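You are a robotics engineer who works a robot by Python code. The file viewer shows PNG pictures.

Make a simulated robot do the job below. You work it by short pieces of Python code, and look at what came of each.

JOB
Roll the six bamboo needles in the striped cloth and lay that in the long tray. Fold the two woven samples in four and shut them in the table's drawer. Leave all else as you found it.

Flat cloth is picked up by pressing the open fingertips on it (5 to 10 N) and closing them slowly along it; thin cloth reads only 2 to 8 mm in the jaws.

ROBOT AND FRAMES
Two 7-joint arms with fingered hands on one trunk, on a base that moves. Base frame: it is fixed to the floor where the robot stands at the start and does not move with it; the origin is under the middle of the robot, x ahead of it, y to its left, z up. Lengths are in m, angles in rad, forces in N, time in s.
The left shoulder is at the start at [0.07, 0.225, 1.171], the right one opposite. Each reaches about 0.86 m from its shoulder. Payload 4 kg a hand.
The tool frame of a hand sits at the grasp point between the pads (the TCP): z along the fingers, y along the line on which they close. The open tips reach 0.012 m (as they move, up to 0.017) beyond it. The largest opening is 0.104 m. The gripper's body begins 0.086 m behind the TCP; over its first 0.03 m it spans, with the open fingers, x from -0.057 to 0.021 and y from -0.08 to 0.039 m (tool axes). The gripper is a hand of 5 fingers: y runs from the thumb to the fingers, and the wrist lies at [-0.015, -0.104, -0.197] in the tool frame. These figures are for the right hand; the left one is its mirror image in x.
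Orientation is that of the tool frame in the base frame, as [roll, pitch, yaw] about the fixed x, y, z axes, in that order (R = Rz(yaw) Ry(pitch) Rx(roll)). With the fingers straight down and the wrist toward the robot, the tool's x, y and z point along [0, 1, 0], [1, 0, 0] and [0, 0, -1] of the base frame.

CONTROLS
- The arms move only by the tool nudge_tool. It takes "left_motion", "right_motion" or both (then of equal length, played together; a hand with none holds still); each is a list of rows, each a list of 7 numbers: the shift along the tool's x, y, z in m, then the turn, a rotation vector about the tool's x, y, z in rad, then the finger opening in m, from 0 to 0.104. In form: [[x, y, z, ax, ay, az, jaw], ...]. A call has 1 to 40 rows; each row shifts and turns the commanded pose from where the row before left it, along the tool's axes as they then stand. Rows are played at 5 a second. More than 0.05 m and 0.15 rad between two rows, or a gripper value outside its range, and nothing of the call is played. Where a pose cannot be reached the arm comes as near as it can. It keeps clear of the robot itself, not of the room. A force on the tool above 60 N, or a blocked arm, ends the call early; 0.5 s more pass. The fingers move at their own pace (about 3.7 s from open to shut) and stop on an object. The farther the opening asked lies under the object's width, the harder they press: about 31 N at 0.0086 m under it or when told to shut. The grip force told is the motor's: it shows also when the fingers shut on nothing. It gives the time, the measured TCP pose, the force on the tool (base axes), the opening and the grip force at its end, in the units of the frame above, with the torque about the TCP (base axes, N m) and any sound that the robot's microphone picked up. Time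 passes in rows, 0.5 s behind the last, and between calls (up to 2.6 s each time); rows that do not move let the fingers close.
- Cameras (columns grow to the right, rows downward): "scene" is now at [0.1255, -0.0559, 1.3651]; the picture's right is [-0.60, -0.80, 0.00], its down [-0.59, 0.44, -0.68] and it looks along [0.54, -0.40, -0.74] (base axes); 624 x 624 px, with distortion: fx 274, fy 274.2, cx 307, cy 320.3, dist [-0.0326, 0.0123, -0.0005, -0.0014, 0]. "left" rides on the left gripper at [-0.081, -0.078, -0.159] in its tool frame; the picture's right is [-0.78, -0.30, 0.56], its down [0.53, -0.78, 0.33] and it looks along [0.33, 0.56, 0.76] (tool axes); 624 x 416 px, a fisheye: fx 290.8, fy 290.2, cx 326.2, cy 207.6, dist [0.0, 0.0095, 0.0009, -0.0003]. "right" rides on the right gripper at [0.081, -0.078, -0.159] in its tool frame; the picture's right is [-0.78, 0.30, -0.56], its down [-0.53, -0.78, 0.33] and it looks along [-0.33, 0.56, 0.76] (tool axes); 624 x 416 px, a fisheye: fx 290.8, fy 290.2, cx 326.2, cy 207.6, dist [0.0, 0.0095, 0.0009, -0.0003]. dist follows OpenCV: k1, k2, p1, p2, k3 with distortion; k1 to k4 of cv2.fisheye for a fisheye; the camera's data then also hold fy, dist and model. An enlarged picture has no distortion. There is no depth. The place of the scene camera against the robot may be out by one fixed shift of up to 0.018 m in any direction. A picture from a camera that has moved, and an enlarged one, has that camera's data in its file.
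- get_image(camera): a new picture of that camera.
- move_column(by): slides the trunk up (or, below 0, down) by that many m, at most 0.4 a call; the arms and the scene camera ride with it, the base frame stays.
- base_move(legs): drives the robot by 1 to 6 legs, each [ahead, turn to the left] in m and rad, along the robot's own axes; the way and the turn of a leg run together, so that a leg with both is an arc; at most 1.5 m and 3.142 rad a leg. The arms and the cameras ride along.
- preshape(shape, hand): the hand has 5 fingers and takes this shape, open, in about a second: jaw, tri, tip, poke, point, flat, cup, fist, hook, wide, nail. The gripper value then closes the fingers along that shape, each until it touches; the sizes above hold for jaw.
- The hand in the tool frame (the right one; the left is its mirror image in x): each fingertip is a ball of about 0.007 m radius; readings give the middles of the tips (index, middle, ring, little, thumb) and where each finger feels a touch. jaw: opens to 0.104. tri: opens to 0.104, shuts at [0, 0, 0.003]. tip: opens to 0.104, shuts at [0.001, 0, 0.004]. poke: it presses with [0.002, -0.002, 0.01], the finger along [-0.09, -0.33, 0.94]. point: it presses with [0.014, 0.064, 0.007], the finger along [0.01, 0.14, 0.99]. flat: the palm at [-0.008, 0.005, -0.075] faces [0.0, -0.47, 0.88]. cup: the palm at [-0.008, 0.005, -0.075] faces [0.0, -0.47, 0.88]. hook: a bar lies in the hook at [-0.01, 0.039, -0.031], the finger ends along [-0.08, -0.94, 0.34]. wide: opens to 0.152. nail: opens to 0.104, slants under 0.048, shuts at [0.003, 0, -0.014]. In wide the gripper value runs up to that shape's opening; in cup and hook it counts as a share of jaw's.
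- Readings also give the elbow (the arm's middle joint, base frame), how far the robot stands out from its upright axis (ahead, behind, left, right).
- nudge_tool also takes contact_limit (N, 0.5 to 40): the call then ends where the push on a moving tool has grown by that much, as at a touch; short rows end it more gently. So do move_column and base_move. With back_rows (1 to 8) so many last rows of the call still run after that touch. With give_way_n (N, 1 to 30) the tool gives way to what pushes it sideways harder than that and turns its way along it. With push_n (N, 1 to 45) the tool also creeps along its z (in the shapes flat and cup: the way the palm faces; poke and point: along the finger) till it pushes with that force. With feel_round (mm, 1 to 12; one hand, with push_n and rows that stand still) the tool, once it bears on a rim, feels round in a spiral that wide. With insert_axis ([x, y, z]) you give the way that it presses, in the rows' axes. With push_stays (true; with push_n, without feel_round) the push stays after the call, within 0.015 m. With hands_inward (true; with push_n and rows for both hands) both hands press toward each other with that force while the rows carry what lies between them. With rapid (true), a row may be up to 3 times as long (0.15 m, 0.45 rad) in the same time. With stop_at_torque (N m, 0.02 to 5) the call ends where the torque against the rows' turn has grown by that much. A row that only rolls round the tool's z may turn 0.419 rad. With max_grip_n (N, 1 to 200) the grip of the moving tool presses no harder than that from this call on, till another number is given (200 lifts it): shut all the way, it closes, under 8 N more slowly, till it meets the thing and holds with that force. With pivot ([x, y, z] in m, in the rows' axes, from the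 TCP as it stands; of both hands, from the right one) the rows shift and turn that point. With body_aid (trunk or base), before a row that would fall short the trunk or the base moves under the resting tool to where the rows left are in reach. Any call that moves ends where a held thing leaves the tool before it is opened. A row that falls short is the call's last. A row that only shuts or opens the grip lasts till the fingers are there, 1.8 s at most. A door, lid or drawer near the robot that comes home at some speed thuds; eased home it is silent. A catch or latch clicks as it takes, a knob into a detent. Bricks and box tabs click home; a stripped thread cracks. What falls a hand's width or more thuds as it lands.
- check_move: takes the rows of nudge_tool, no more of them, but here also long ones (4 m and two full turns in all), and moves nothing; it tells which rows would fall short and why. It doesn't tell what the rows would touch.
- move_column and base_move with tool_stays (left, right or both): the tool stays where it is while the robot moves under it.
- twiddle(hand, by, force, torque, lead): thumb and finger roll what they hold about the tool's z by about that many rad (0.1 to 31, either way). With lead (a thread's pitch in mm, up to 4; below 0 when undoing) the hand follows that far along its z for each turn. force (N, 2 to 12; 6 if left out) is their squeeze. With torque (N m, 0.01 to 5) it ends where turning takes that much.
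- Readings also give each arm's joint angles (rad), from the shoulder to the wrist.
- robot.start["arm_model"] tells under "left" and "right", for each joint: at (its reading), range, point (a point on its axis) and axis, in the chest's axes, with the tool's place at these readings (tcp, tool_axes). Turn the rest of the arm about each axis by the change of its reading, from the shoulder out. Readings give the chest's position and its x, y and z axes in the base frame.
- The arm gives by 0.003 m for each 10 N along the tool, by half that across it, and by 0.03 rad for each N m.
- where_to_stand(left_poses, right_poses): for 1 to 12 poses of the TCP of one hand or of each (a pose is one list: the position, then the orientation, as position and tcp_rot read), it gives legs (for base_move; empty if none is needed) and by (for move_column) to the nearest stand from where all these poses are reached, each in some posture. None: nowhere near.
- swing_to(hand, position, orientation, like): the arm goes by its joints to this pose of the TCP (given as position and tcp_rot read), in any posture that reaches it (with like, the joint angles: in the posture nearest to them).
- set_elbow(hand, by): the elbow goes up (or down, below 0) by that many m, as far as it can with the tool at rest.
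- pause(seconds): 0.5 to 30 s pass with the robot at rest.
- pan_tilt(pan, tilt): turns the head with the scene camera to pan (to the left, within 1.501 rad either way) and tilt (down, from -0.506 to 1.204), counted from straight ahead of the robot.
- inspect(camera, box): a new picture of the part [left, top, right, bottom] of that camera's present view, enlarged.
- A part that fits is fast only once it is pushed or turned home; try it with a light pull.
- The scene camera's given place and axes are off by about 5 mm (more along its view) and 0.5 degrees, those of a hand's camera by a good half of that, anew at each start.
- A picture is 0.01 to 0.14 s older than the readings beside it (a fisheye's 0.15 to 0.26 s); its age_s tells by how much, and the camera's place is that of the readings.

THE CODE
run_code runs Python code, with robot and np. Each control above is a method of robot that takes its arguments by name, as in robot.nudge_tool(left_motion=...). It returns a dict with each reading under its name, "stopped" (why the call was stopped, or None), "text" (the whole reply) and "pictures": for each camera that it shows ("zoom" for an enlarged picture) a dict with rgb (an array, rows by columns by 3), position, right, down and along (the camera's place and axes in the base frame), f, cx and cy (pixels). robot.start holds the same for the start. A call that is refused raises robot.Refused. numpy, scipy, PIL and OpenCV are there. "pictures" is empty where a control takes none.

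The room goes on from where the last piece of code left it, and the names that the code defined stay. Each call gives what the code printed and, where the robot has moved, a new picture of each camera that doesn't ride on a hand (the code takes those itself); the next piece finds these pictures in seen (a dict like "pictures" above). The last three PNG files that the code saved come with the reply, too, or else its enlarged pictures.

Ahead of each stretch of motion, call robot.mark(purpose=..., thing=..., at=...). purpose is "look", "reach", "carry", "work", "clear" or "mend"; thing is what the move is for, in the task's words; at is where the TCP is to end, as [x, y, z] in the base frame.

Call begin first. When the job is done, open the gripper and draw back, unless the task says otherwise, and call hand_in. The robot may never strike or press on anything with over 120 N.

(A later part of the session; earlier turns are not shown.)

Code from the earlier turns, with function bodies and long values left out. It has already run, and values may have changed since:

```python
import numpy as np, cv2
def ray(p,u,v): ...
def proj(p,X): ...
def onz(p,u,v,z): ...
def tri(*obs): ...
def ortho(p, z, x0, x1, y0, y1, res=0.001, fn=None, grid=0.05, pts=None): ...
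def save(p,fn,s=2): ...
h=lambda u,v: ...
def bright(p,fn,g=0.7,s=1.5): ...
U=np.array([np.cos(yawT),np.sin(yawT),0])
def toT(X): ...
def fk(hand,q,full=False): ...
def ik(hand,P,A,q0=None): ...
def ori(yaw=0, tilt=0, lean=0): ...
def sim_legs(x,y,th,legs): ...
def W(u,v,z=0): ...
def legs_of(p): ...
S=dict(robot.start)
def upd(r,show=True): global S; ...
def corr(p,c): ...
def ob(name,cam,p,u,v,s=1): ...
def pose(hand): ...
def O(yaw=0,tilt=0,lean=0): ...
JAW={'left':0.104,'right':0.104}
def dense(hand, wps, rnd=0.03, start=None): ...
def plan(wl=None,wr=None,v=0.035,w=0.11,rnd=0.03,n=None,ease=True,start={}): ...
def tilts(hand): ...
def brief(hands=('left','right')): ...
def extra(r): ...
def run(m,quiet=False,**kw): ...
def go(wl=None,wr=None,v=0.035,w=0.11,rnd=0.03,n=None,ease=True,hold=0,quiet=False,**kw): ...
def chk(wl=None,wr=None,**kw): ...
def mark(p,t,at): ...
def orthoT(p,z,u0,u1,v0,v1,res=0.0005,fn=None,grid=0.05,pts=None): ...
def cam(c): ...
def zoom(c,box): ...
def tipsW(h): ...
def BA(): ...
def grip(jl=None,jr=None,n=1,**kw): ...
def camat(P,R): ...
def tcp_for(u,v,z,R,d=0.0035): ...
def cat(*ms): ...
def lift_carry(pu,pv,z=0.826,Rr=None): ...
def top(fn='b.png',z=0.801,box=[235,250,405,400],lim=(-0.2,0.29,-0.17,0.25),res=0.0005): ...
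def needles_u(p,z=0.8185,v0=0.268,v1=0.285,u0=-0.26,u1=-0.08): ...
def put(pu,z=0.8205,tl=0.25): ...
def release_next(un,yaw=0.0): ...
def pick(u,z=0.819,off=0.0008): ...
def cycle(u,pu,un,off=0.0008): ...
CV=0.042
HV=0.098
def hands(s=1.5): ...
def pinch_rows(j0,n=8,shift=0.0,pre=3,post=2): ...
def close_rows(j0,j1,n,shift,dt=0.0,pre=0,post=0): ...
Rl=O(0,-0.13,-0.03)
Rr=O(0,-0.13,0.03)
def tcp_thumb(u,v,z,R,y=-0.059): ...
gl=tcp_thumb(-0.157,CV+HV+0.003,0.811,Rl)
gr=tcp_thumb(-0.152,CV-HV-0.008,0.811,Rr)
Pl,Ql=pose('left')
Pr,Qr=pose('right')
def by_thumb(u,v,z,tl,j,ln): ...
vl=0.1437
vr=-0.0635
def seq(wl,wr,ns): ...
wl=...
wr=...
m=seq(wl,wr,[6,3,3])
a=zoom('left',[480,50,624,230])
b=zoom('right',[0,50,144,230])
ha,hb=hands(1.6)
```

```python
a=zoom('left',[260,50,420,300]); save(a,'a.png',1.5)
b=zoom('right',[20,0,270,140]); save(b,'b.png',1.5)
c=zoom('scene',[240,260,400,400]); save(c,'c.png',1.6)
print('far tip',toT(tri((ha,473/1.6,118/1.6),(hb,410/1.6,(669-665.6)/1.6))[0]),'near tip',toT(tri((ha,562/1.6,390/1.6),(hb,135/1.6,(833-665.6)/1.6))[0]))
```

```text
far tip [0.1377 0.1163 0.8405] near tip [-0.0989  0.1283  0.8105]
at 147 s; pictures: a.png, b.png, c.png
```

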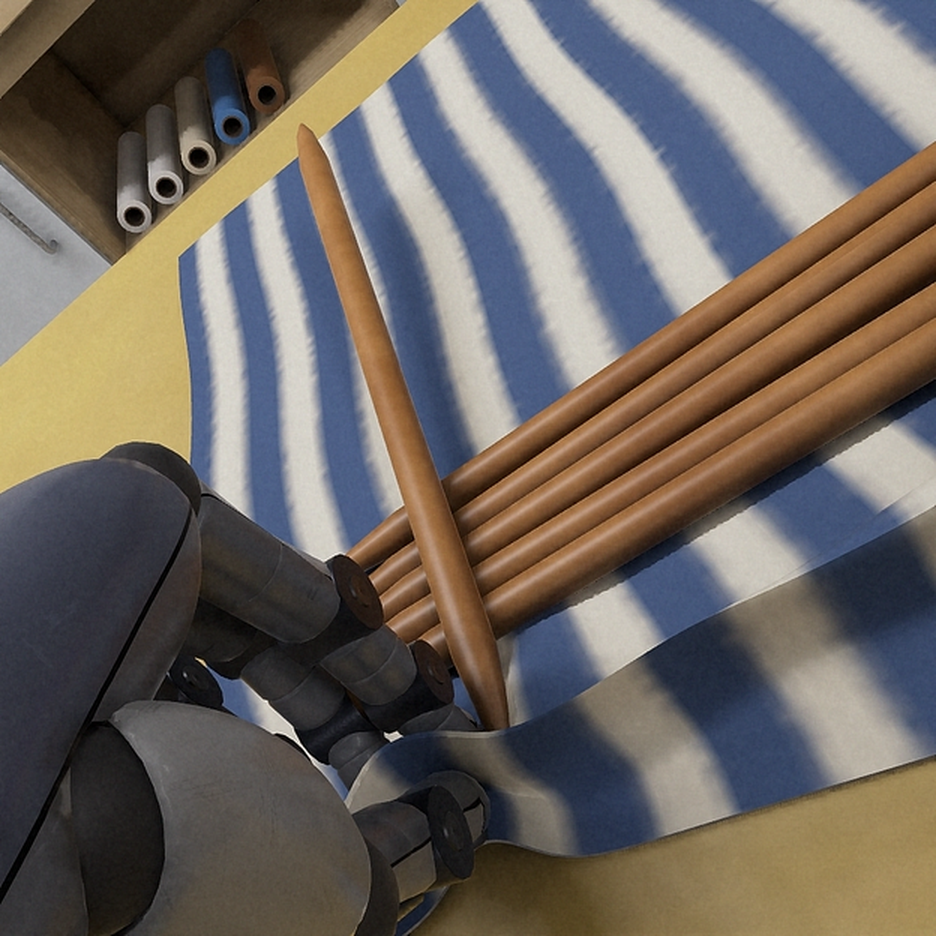

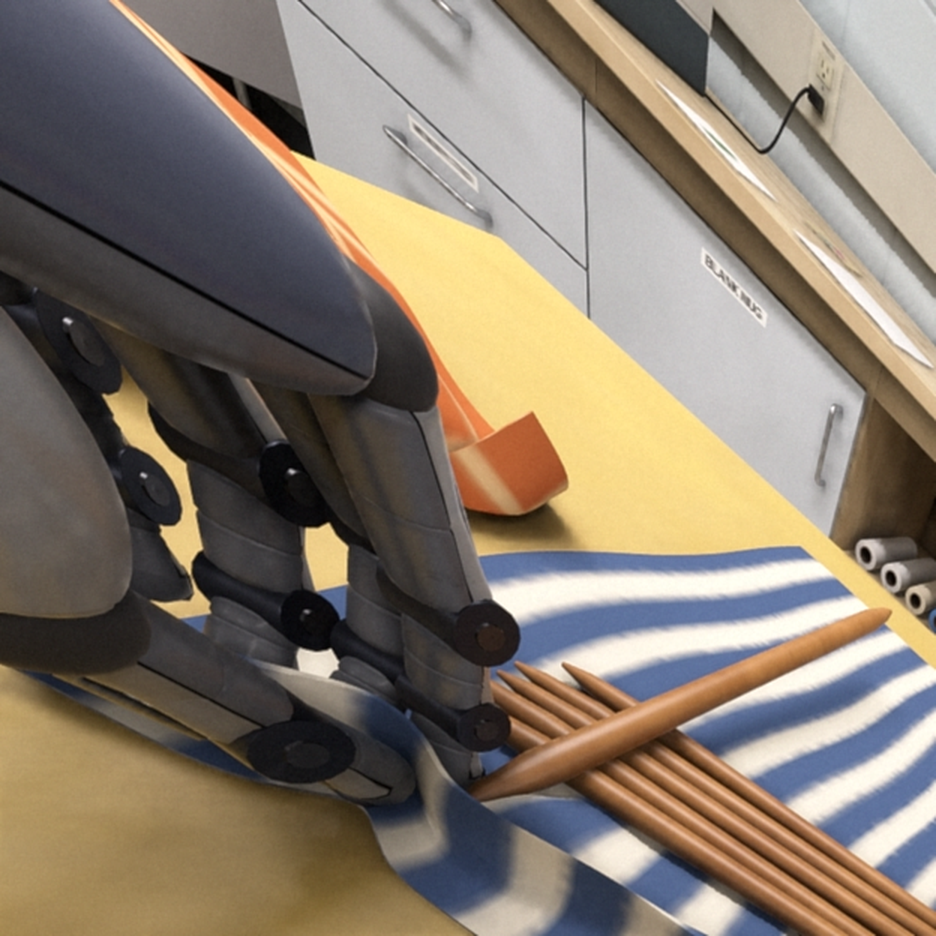

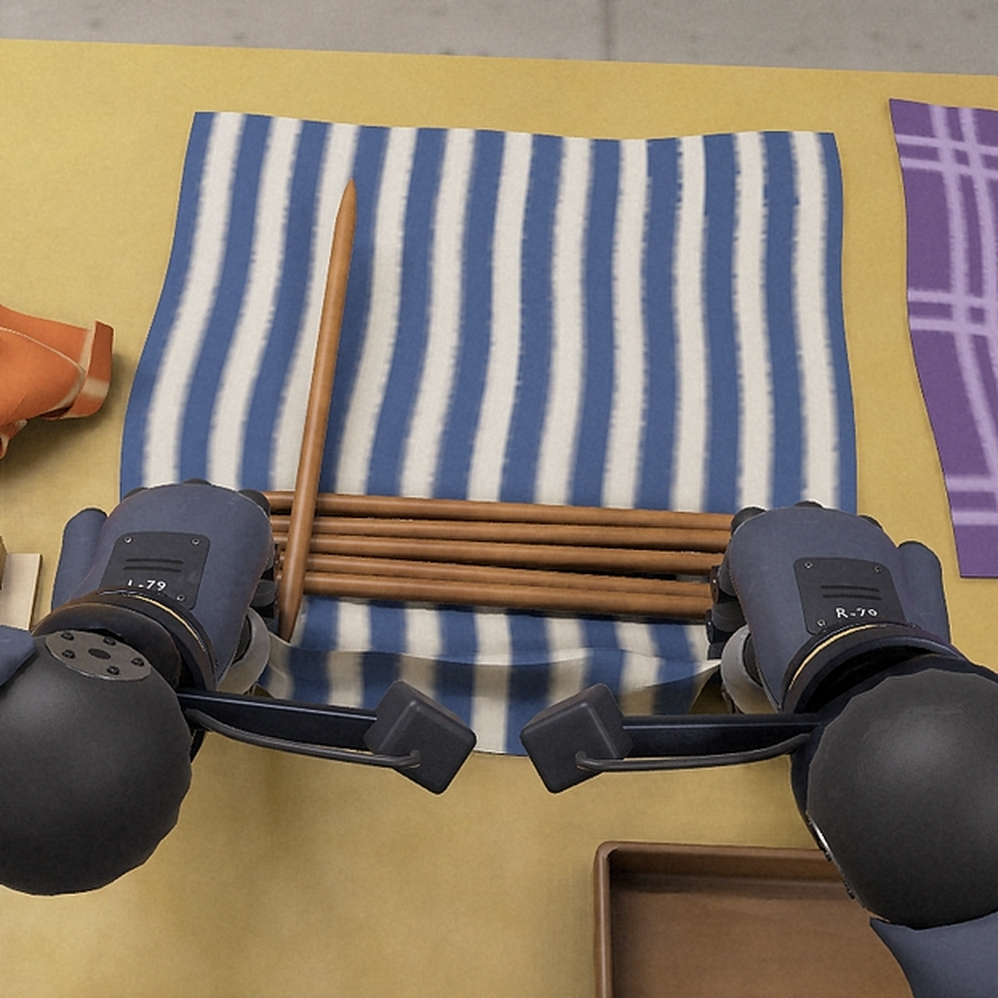

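```python
P,R=pose('left'); t=toT(P)
mark('mend','bamboo needle',W(0.02,0.125,0.86))
go([(P,R,0.014)],n=1,ease=False,hold=2,quiet=True)
wl=[(W(t[0]+0.003,t[1]+0.004,0.865),O(0,-0.1,0),0.018),(W(0.01,0.135,0.875),O(-1.1,0,0),0.022),(W(0.02,0.125,0.86),O(-1.5,0,0),0.022)]
chk(wl)
go(wl,v=0.025,w=0.12)
c=zoom('scene',[240,260,400,400]); save(c,'c.png',1.6)
ha,hb=hands(1.6)
```

```text
every row is in reach
left fingertips at the last pose, as now bent (base frame): [[0.766, -0.256, 0.853], [0.783, -0.258, 0.853], [0.799, -0.261, 0.857], [0.815, -0.263, 0.869], [0.775, -0.228, 0.854]]
  | left joints allow a turn about the tool's z of: [1.047, -0.349]
left T [0.019  0.1252 0.8564] yaw,tilt,lean [-1.501  0.004 -0.005] w 0.021 grip 0.2 F [-0.2, 0.3, -0.5]
at 152 s; pictures: scene, c.png, h.png
```

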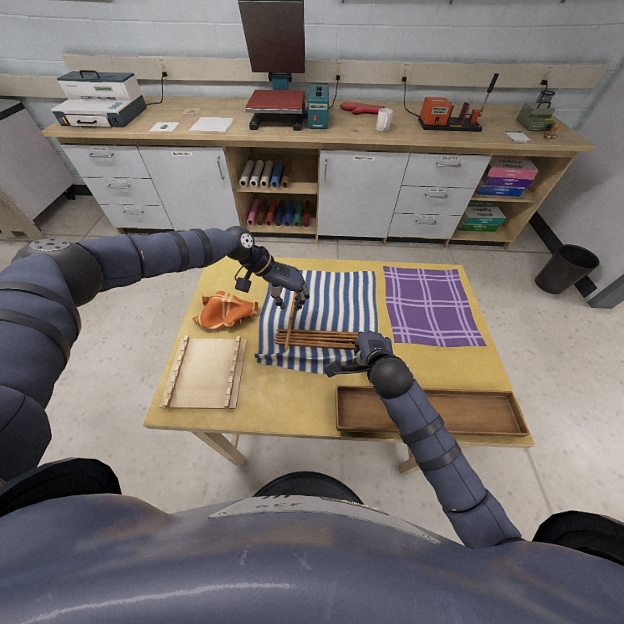

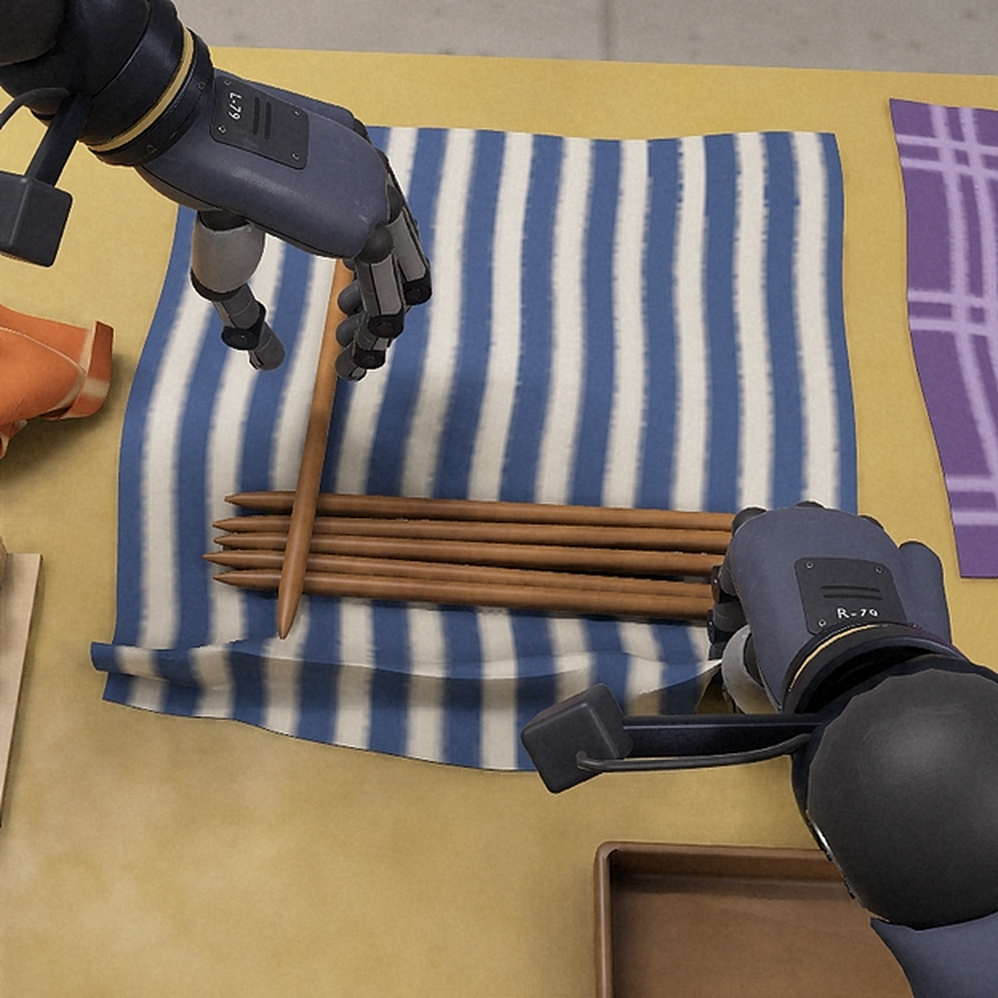

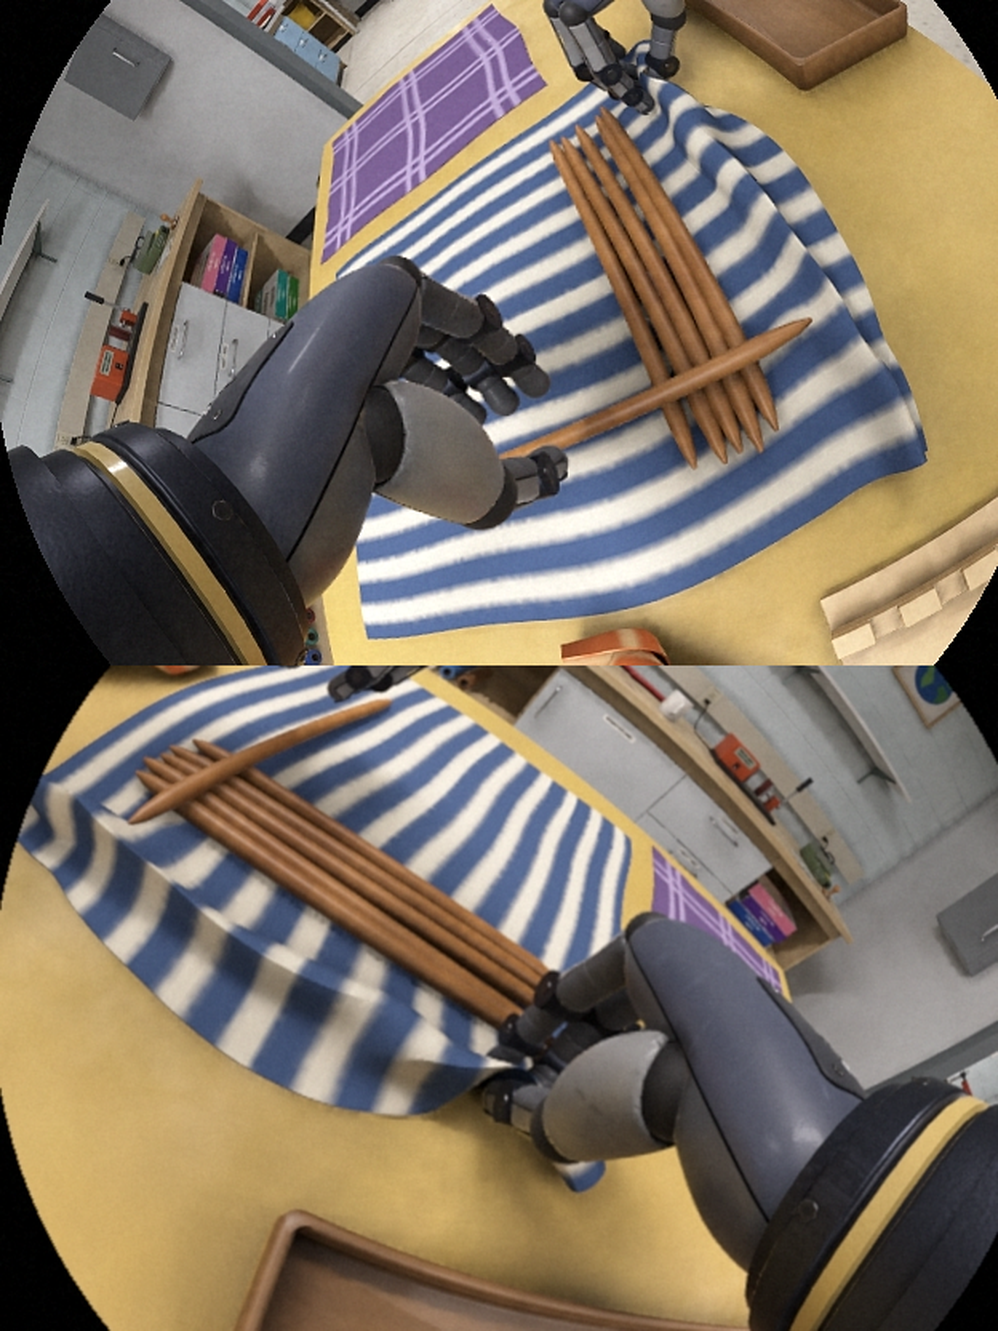

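```python
zl=zoom('left',[290,170,530,330]); save(zl,'a.png',1.6)
zrr=zoom('right',[60,0,270,130]); save(zrr,'b.png',1.6)
nt=tri((ha,812/1.6,319/1.6),(hb,129/1.6,(822-665.6)/1.6),(c,283/1.6,638/1.6)); print('near',toT(nt[0]),nt[1])
for z in (0.803,0.806,0.81): print('far',toT(onz(hb,391/1.6,(703-665.6)/1.6,z)))
for z in (0.81,0.812,0.815): print(z,'scene',toT(onz(c,318/1.6,430/1.6,z)),toT(onz(c,341/1.6,275/1.6,z)),'left',toT(onz(ha,560/1.6,438/1.6,z)),'right',toT(onz(hb,300/1.6,(733-665.6)/1.6,z)))
```

```text
near [-0.1032  0.1261  0.8196] [0.0012, 0.0018, 0.0009]
far [0.1464 0.1179 0.803 ]
far [0.1396 0.1159 0.806 ]
far [0.1305 0.1131 0.81  ]
0.81 scene [0.0125 0.1219 0.81  ] [0.1075 0.1185 0.81  ] left [0.0324 0.1163 0.81  ] right [0.0247 0.1247 0.81  ]
0.812 scene [0.0111 0.1217 0.812 ] [0.1058 0.1183 0.812 ] left [0.0314 0.117  0.812 ] right [0.0216 0.1232 0.812 ]
0.815 scene [0.0089 0.1214 0.815 ] [0.1031 0.118  0.815 ] left [0.03   0.1181 0.815 ] right [0.0169 0.1209 0.815 ]
at 152 s; pictures: a.png, b.png
```

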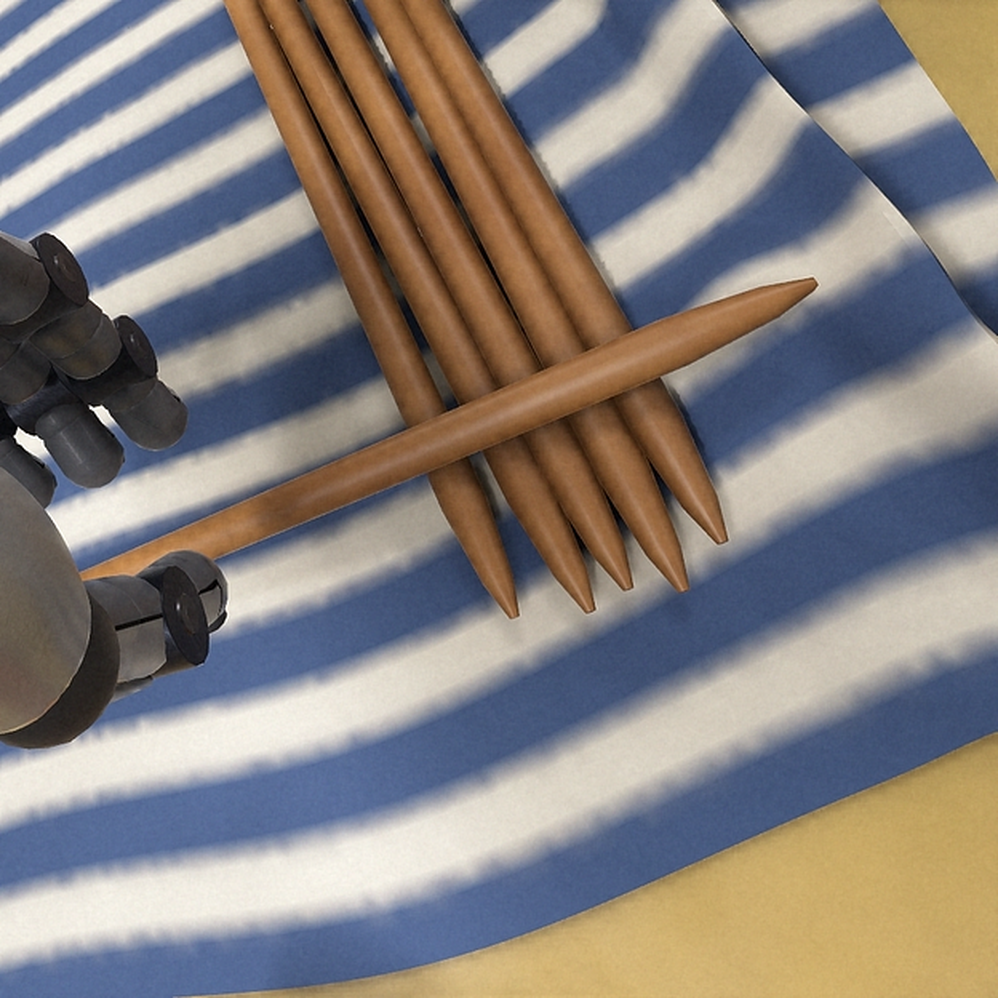

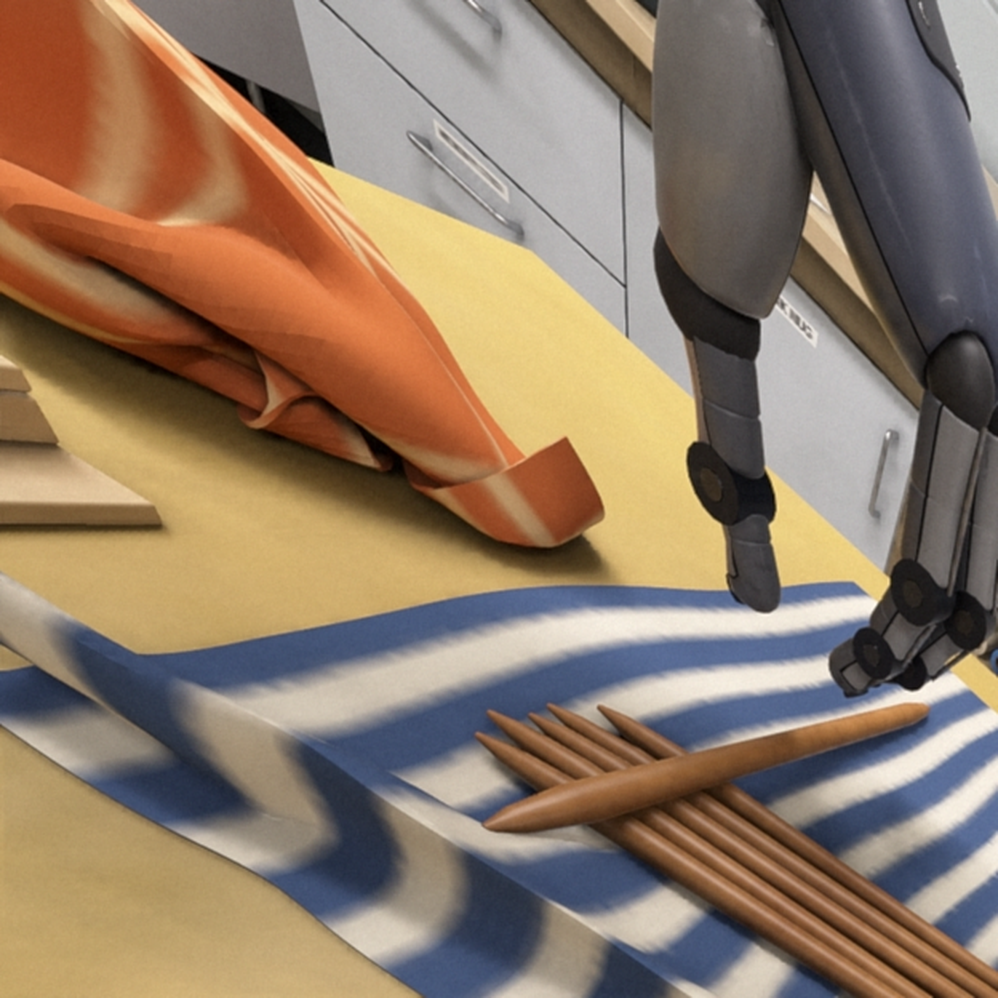

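```python
Rg=O(-1.62,0,-0.06); g=W(0.0165,0.1212,0.8143)
go([(g+[0,0,0.015],Rg,0.02),(g,Rg,0.02)],v=0.012,rnd=0.008,quiet=True)
r=run({'left_motion':[[0,0,0,0,0,0,0.015],[0,0,0,0,0,0,0.011],[0,0,0,0,0,0,0.008],[0,0,0,0,0,0,0.0],[0,0,0,0,0,0,0.0]]},max_grip_n=7)
zl=zoom('left',[250,150,530,350]); save(zl,'a.png',1.4)
c=zoom('scene',[240,260,400,400]); orthoT(c,0.806,-0.18,0.05,-0.15,0.23,res=0.0004,fn='c.png',grid=0.02)
```

```text
| left_mean force: [0.38, -0.8, 0.06]
  | left_touch: [[-0.0062, 0.0063, 0.002], [0.0104, 0.0055, 0.0026], [0.0269, 0.0035, 0.0024], -, [-0.0007, -0.0029, 0.0022]]
  | right_mean force: [-0.9, -0.35, 2.01]
  | left joints allow a turn about the tool's z of: [0.524, -0.524]
left T [0.0167 0.121  0.8145] yaw,tilt,lean [-1.616 -0.002 -0.054] w 0.0105 grip 7.3 F [0.4, -0.8, 0.0]
at 156 s; pictures: scene, a.png, c.png
```

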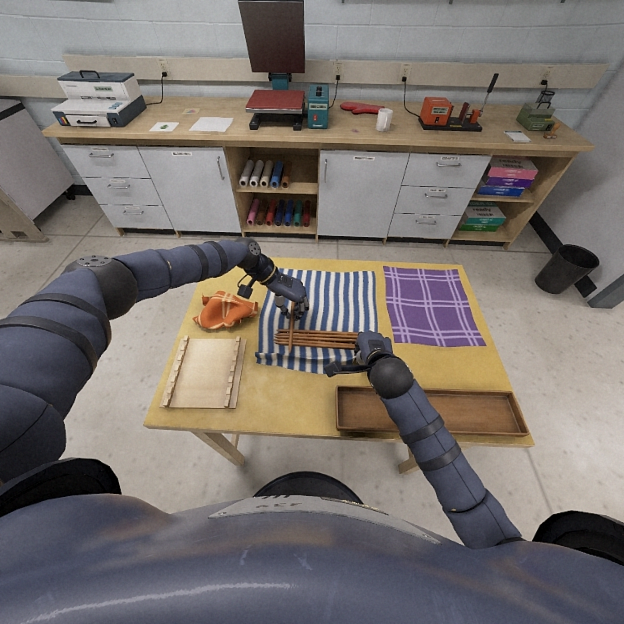

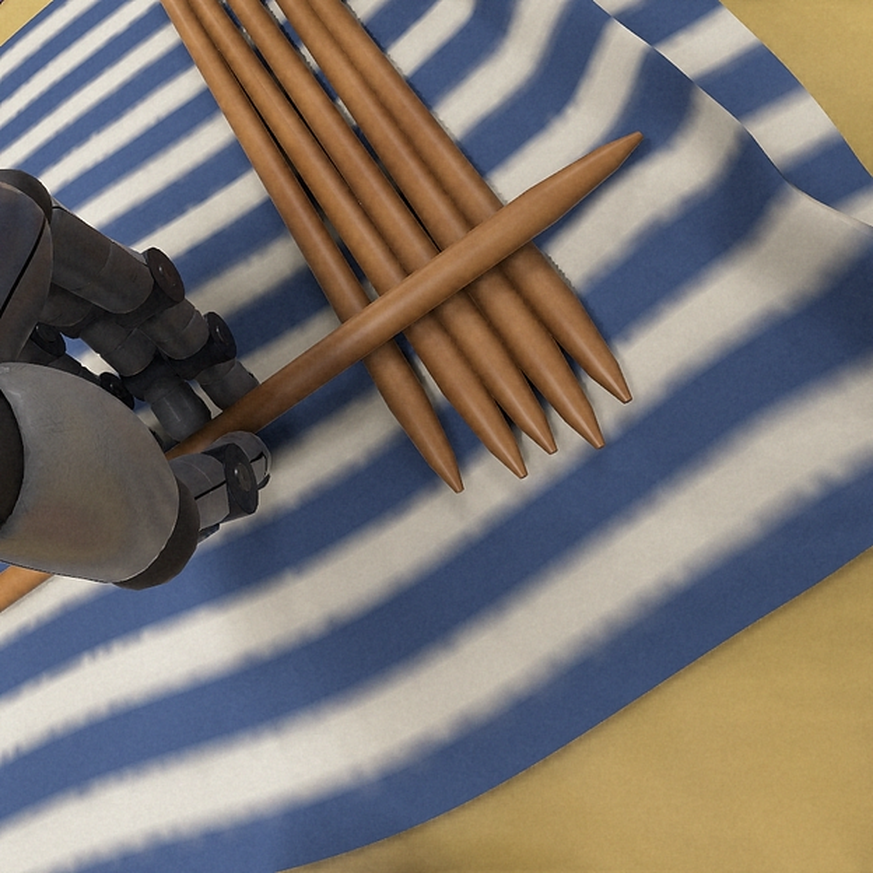

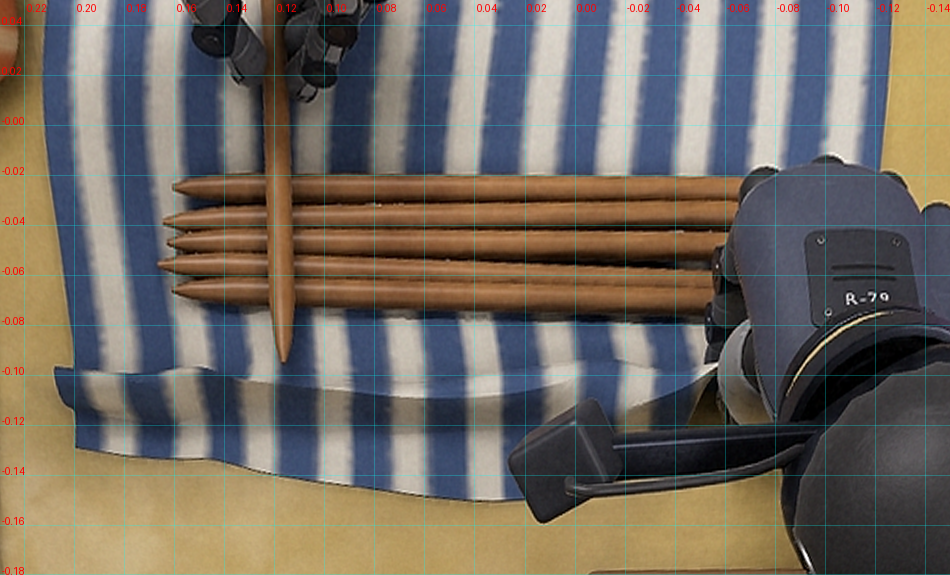

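```python
P,R=pose('left'); t=toT(P)
wl=[(W(t[0],t[1],0.83),R,0),(W(0.02,0.11,0.855),O(-0.9,0.1,0),0),(W(-0.005,0.045,0.85),O(-0.1,0.23,0),0),(W(-0.0155,0.038,0.8205),O(-0.04,0.25,0),0)]
chk(wl)
mark('mend','bamboo needle',wl[-1][0])
r=go(wl,v=0.02,w=0.11,rnd=0.02)
if not r['stopped']:
    release_next(None,-0.045)
    mark('reach','striped cloth',W(-0.112,0.135,0.82))
    go([(W(-0.02,0.042,0.86),O(0,0.2,0),0.02),(W(-0.11,0.135,0.865),O(0,0,-0.04),0.03),(W(-0.112,0.137,0.845),O(0,0,-0.04),0.03)],v=0.03)
ha,hb=hands(1.6)
b=zoom('right',[0,40,170,210]); save(b,'b.png',1.4)
a=zoom('left',[250,150,450,380]); save(a,'a.png',1.4)
```

```text
every row is in reach
left fingertips at the last pose, as now bent (base frame): [[0.732, -0.33, 0.815], [0.736, -0.313, 0.815], [0.738, -0.298, 0.817], [0.744, -0.284, 0.83], [0.714, -0.321, 0.821]]
  | left_touch: [[-0.0072, 0.0057, 0.0028], [0.0108, 0.0053, 0.0012], [0.0265, 0.0039, 0.0018], -, [0.0004, -0.0027, 0.0024]]
  | left joints allow a turn about the tool's z of: [0.698, -1.396]
left T [-0.0159  0.0379  0.8205] yaw,tilt,lean [-0.046  0.25   0.005] w 0.0095 grip 7.3 F [0.0, -0.6, 0.8]
  | left joints allow a turn about the tool's z of: [6.283, -1.571]
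left T [-0.1119  0.1373  0.8457] yaw,tilt,lean [-0.001  0.004 -0.038] w 0.0301 grip 0.0 F [0.5, -0.4, 0.3]
at 163 s; pictures: scene, h.png, b.png, a.png
```

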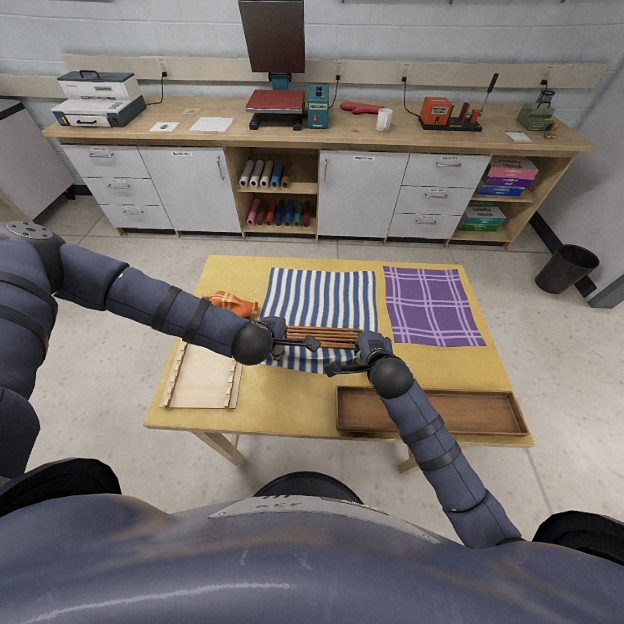

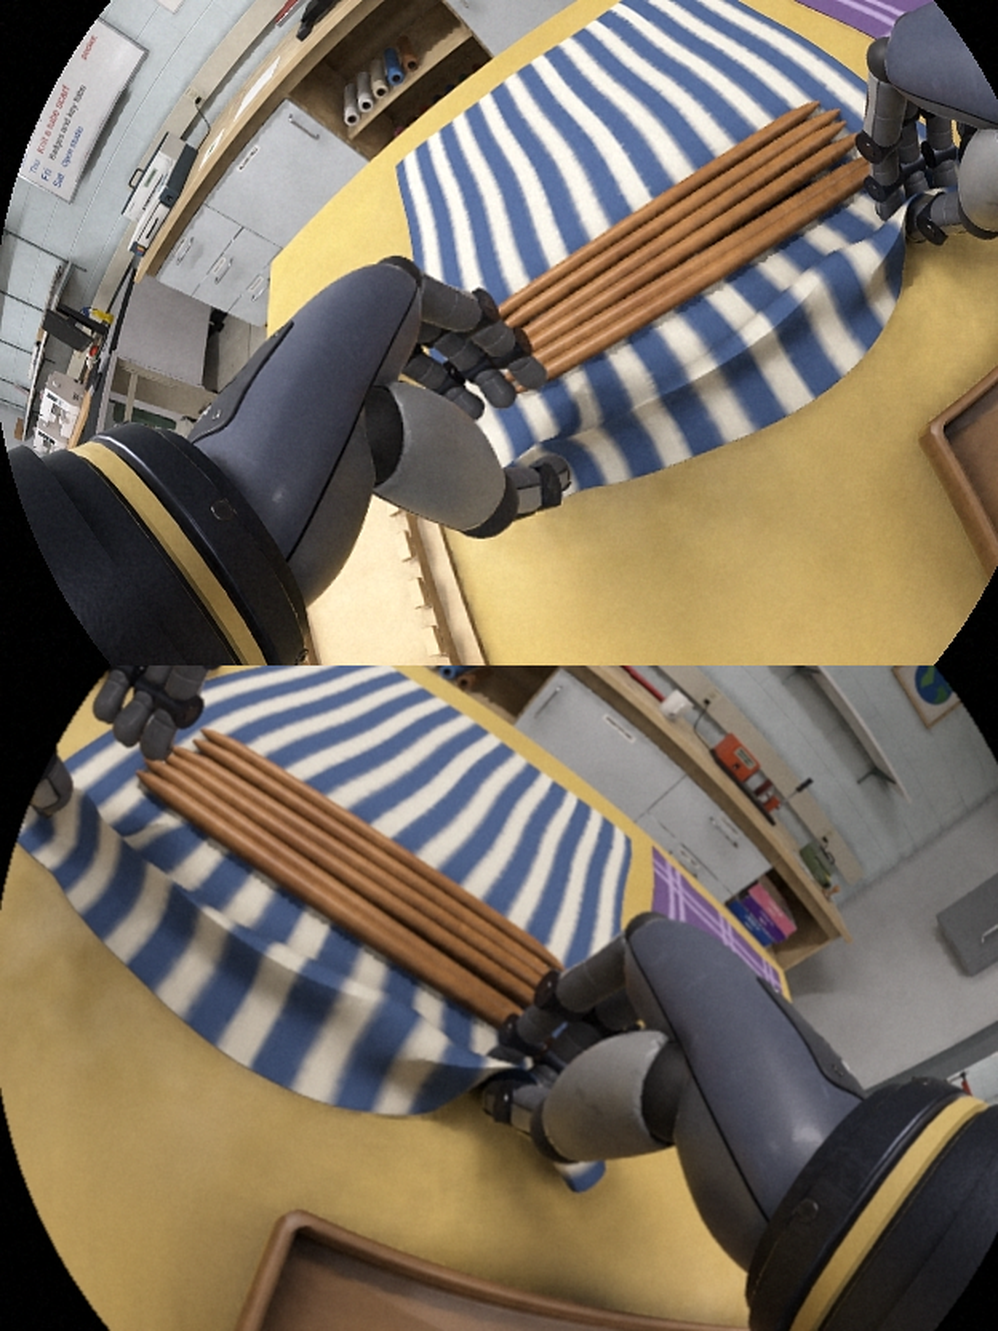

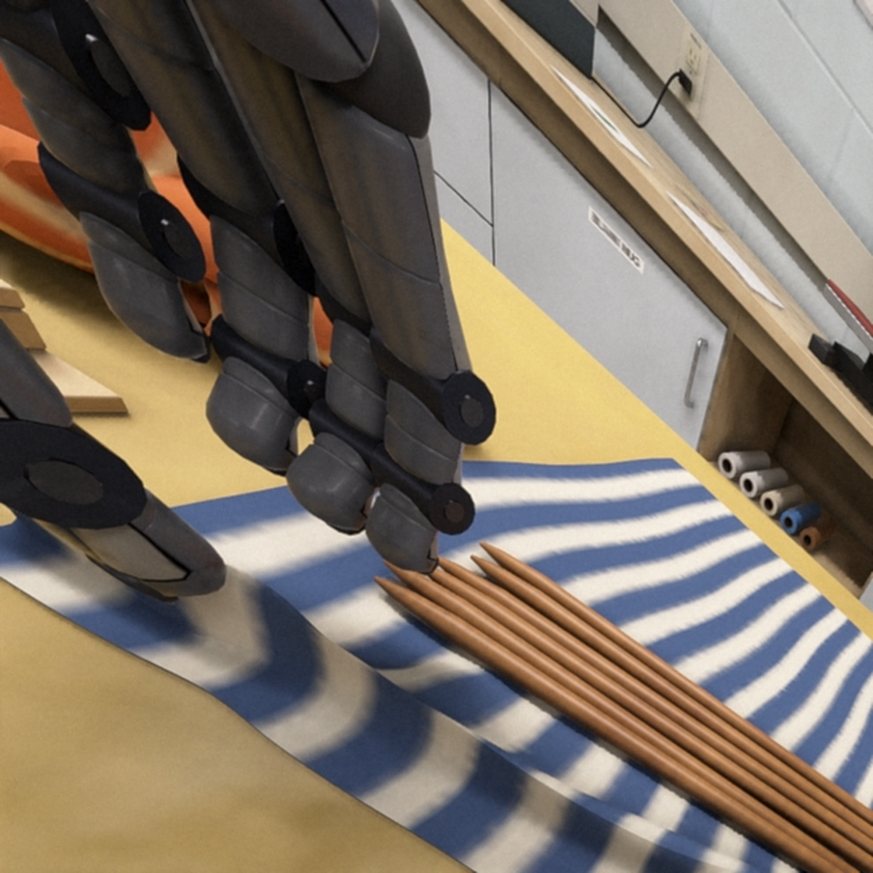

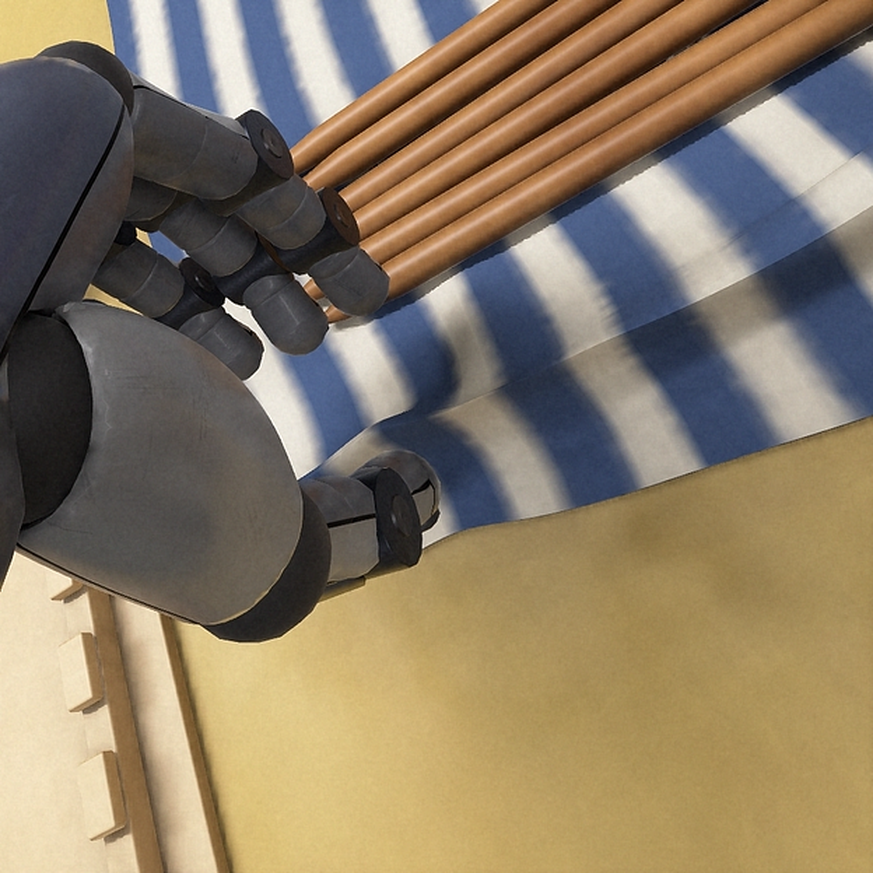

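```python
Rl=O(0,-0.08,-0.03)
go([(W(-0.1135,0.142,0.83),Rl,0.028),(W(-0.1135,0.142,0.8145),Rl,0.028)],v=0.008,rnd=0.008,quiet=True)
wl=[(W(-0.110,0.142,0.8135),O(0,-0.14,-0.03),0.0)]
m=plan(wl,n=6,ease=False); m['left_motion']+=[[0,0,0,0,0,0,0.0]]*3
run(m,max_grip_n=20)
print(S['left_fingertips'],S['right_fingertips'])
ha,hb=hands(1.6)
b=zoom('right',[0,60,150,210]); save(b,'b.png',1.2)
```

```text
| left_mean force: [-0.36, 0.17, 3.3]
  | right_mean force: [-0.12, -0.57, 2.15]
  | left joints allow a turn about the tool's z of: [6.109, -1.571]
left T [-0.1098  0.1416  0.8145] yaw,tilt,lean [ 0.001 -0.147 -0.031] w 0.0 grip 19.9 F [0.6, 0.2, 2.7]
[[-0.0081, 0.0046, 0.0048], [0.0123, 0.0005, 0.0045], [0.0276, 0.0005, 0.0006], [0.042, 0.002, -0.0121], [-0.001, -0.0073, 0.0047]] [[0.0069, 0.0073, 0.0043], [-0.0119, 0.004, 0.0048], [-0.0283, 0.0002, 0.0009], [-0.0425, 0.0018, -0.0125], [0.0, -0.0072, 0.0035]]
at 166 s; pictures: scene, h.png, b.png
```

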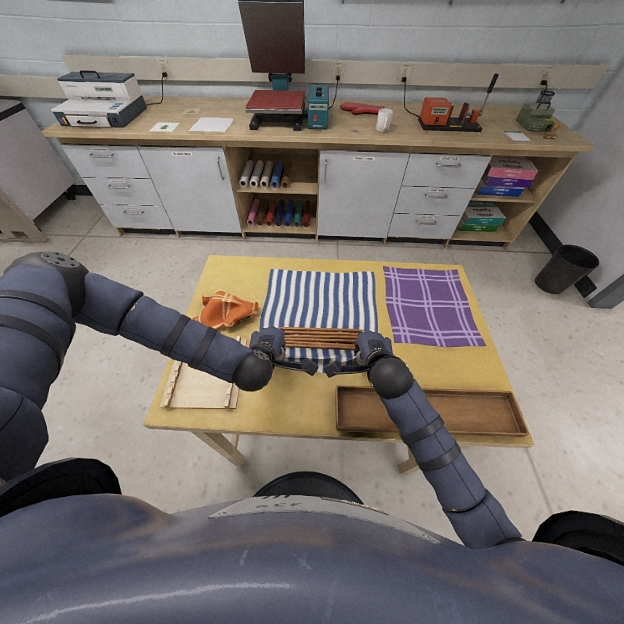

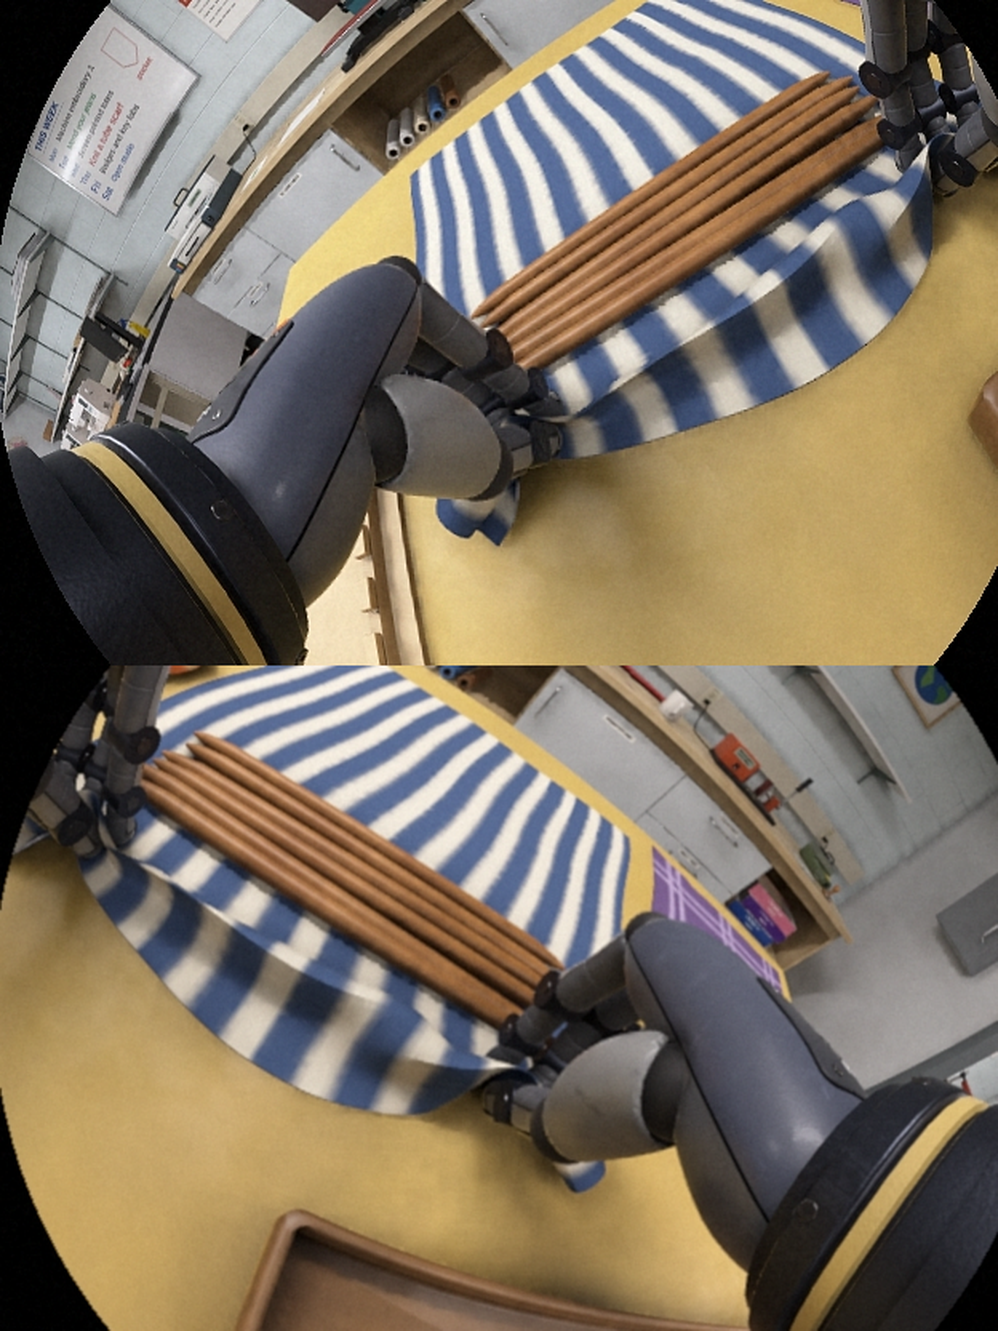

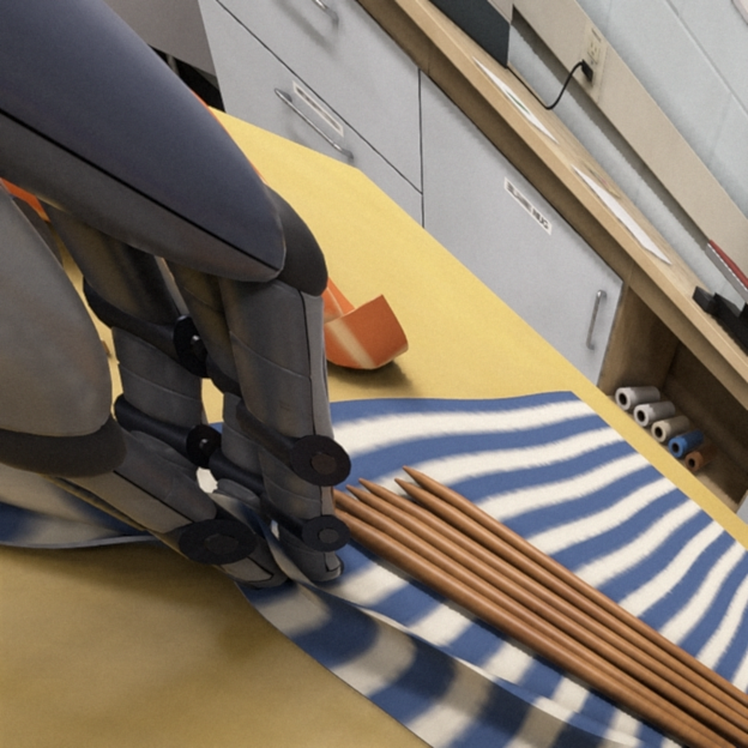

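```python
vl=0.142; vr=-0.064
def both(pts,ln=0.04,vl_=None,vr_=None):
    a=vl if vl_ is None else vl_; b=vr if vr_ is None else vr_
    return [(W(u,a,z),O(0,t,-ln),j) for u,z,t,j in pts],[(W(u,b,z),O(0,t,ln),j) for u,z,t,j in pts]
wl,wr=both([(-0.103,0.84,-0.05,0),(-0.065,0.85,0.12,0),(-0.025,0.846,0.3,0)])
chk(wl,wr)
mark('work','striped cloth',wl[-1][0])
go(wl,wr,v=0.01,rnd=0.02)
ha,hb=hands(1.6)
c=zoom('scene',[240,260,400,400]); save(c,'c.png',1.6)
```

```text
every row is in reach
left fingertips at the last pose, as now bent (base frame): [[0.735, -0.226, 0.838], [0.735, -0.207, 0.84], [0.738, -0.191, 0.842], [0.746, -0.177, 0.854], [0.725, -0.218, 0.843]]
right fingertips at the last pose, as now bent (base frame): [[0.703, -0.415, 0.839], [0.696, -0.433, 0.838], [0.691, -0.448, 0.843], [0.694, -0.465, 0.855], [0.689, -0.419, 0.844]]
  | left joints allow a turn about the tool's z of: [2.094, -1.92]
  | right joints allow a turn about the tool's z of: [1.047, -1.92]
left T [-0.0251  0.1417  0.8439] yaw,tilt,lean [-0.     0.303 -0.037] w 0.0 grip 19.6 F [-1.1, -0.4, -0.2]
right T [-0.0246 -0.0646  0.8443] yaw,tilt,lean [0.007 0.308 0.035] w 0.0 grip 19.8 F [-0.6, -1.3, -1.1]
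at 170 s; pictures: scene, h.png, c.png
```

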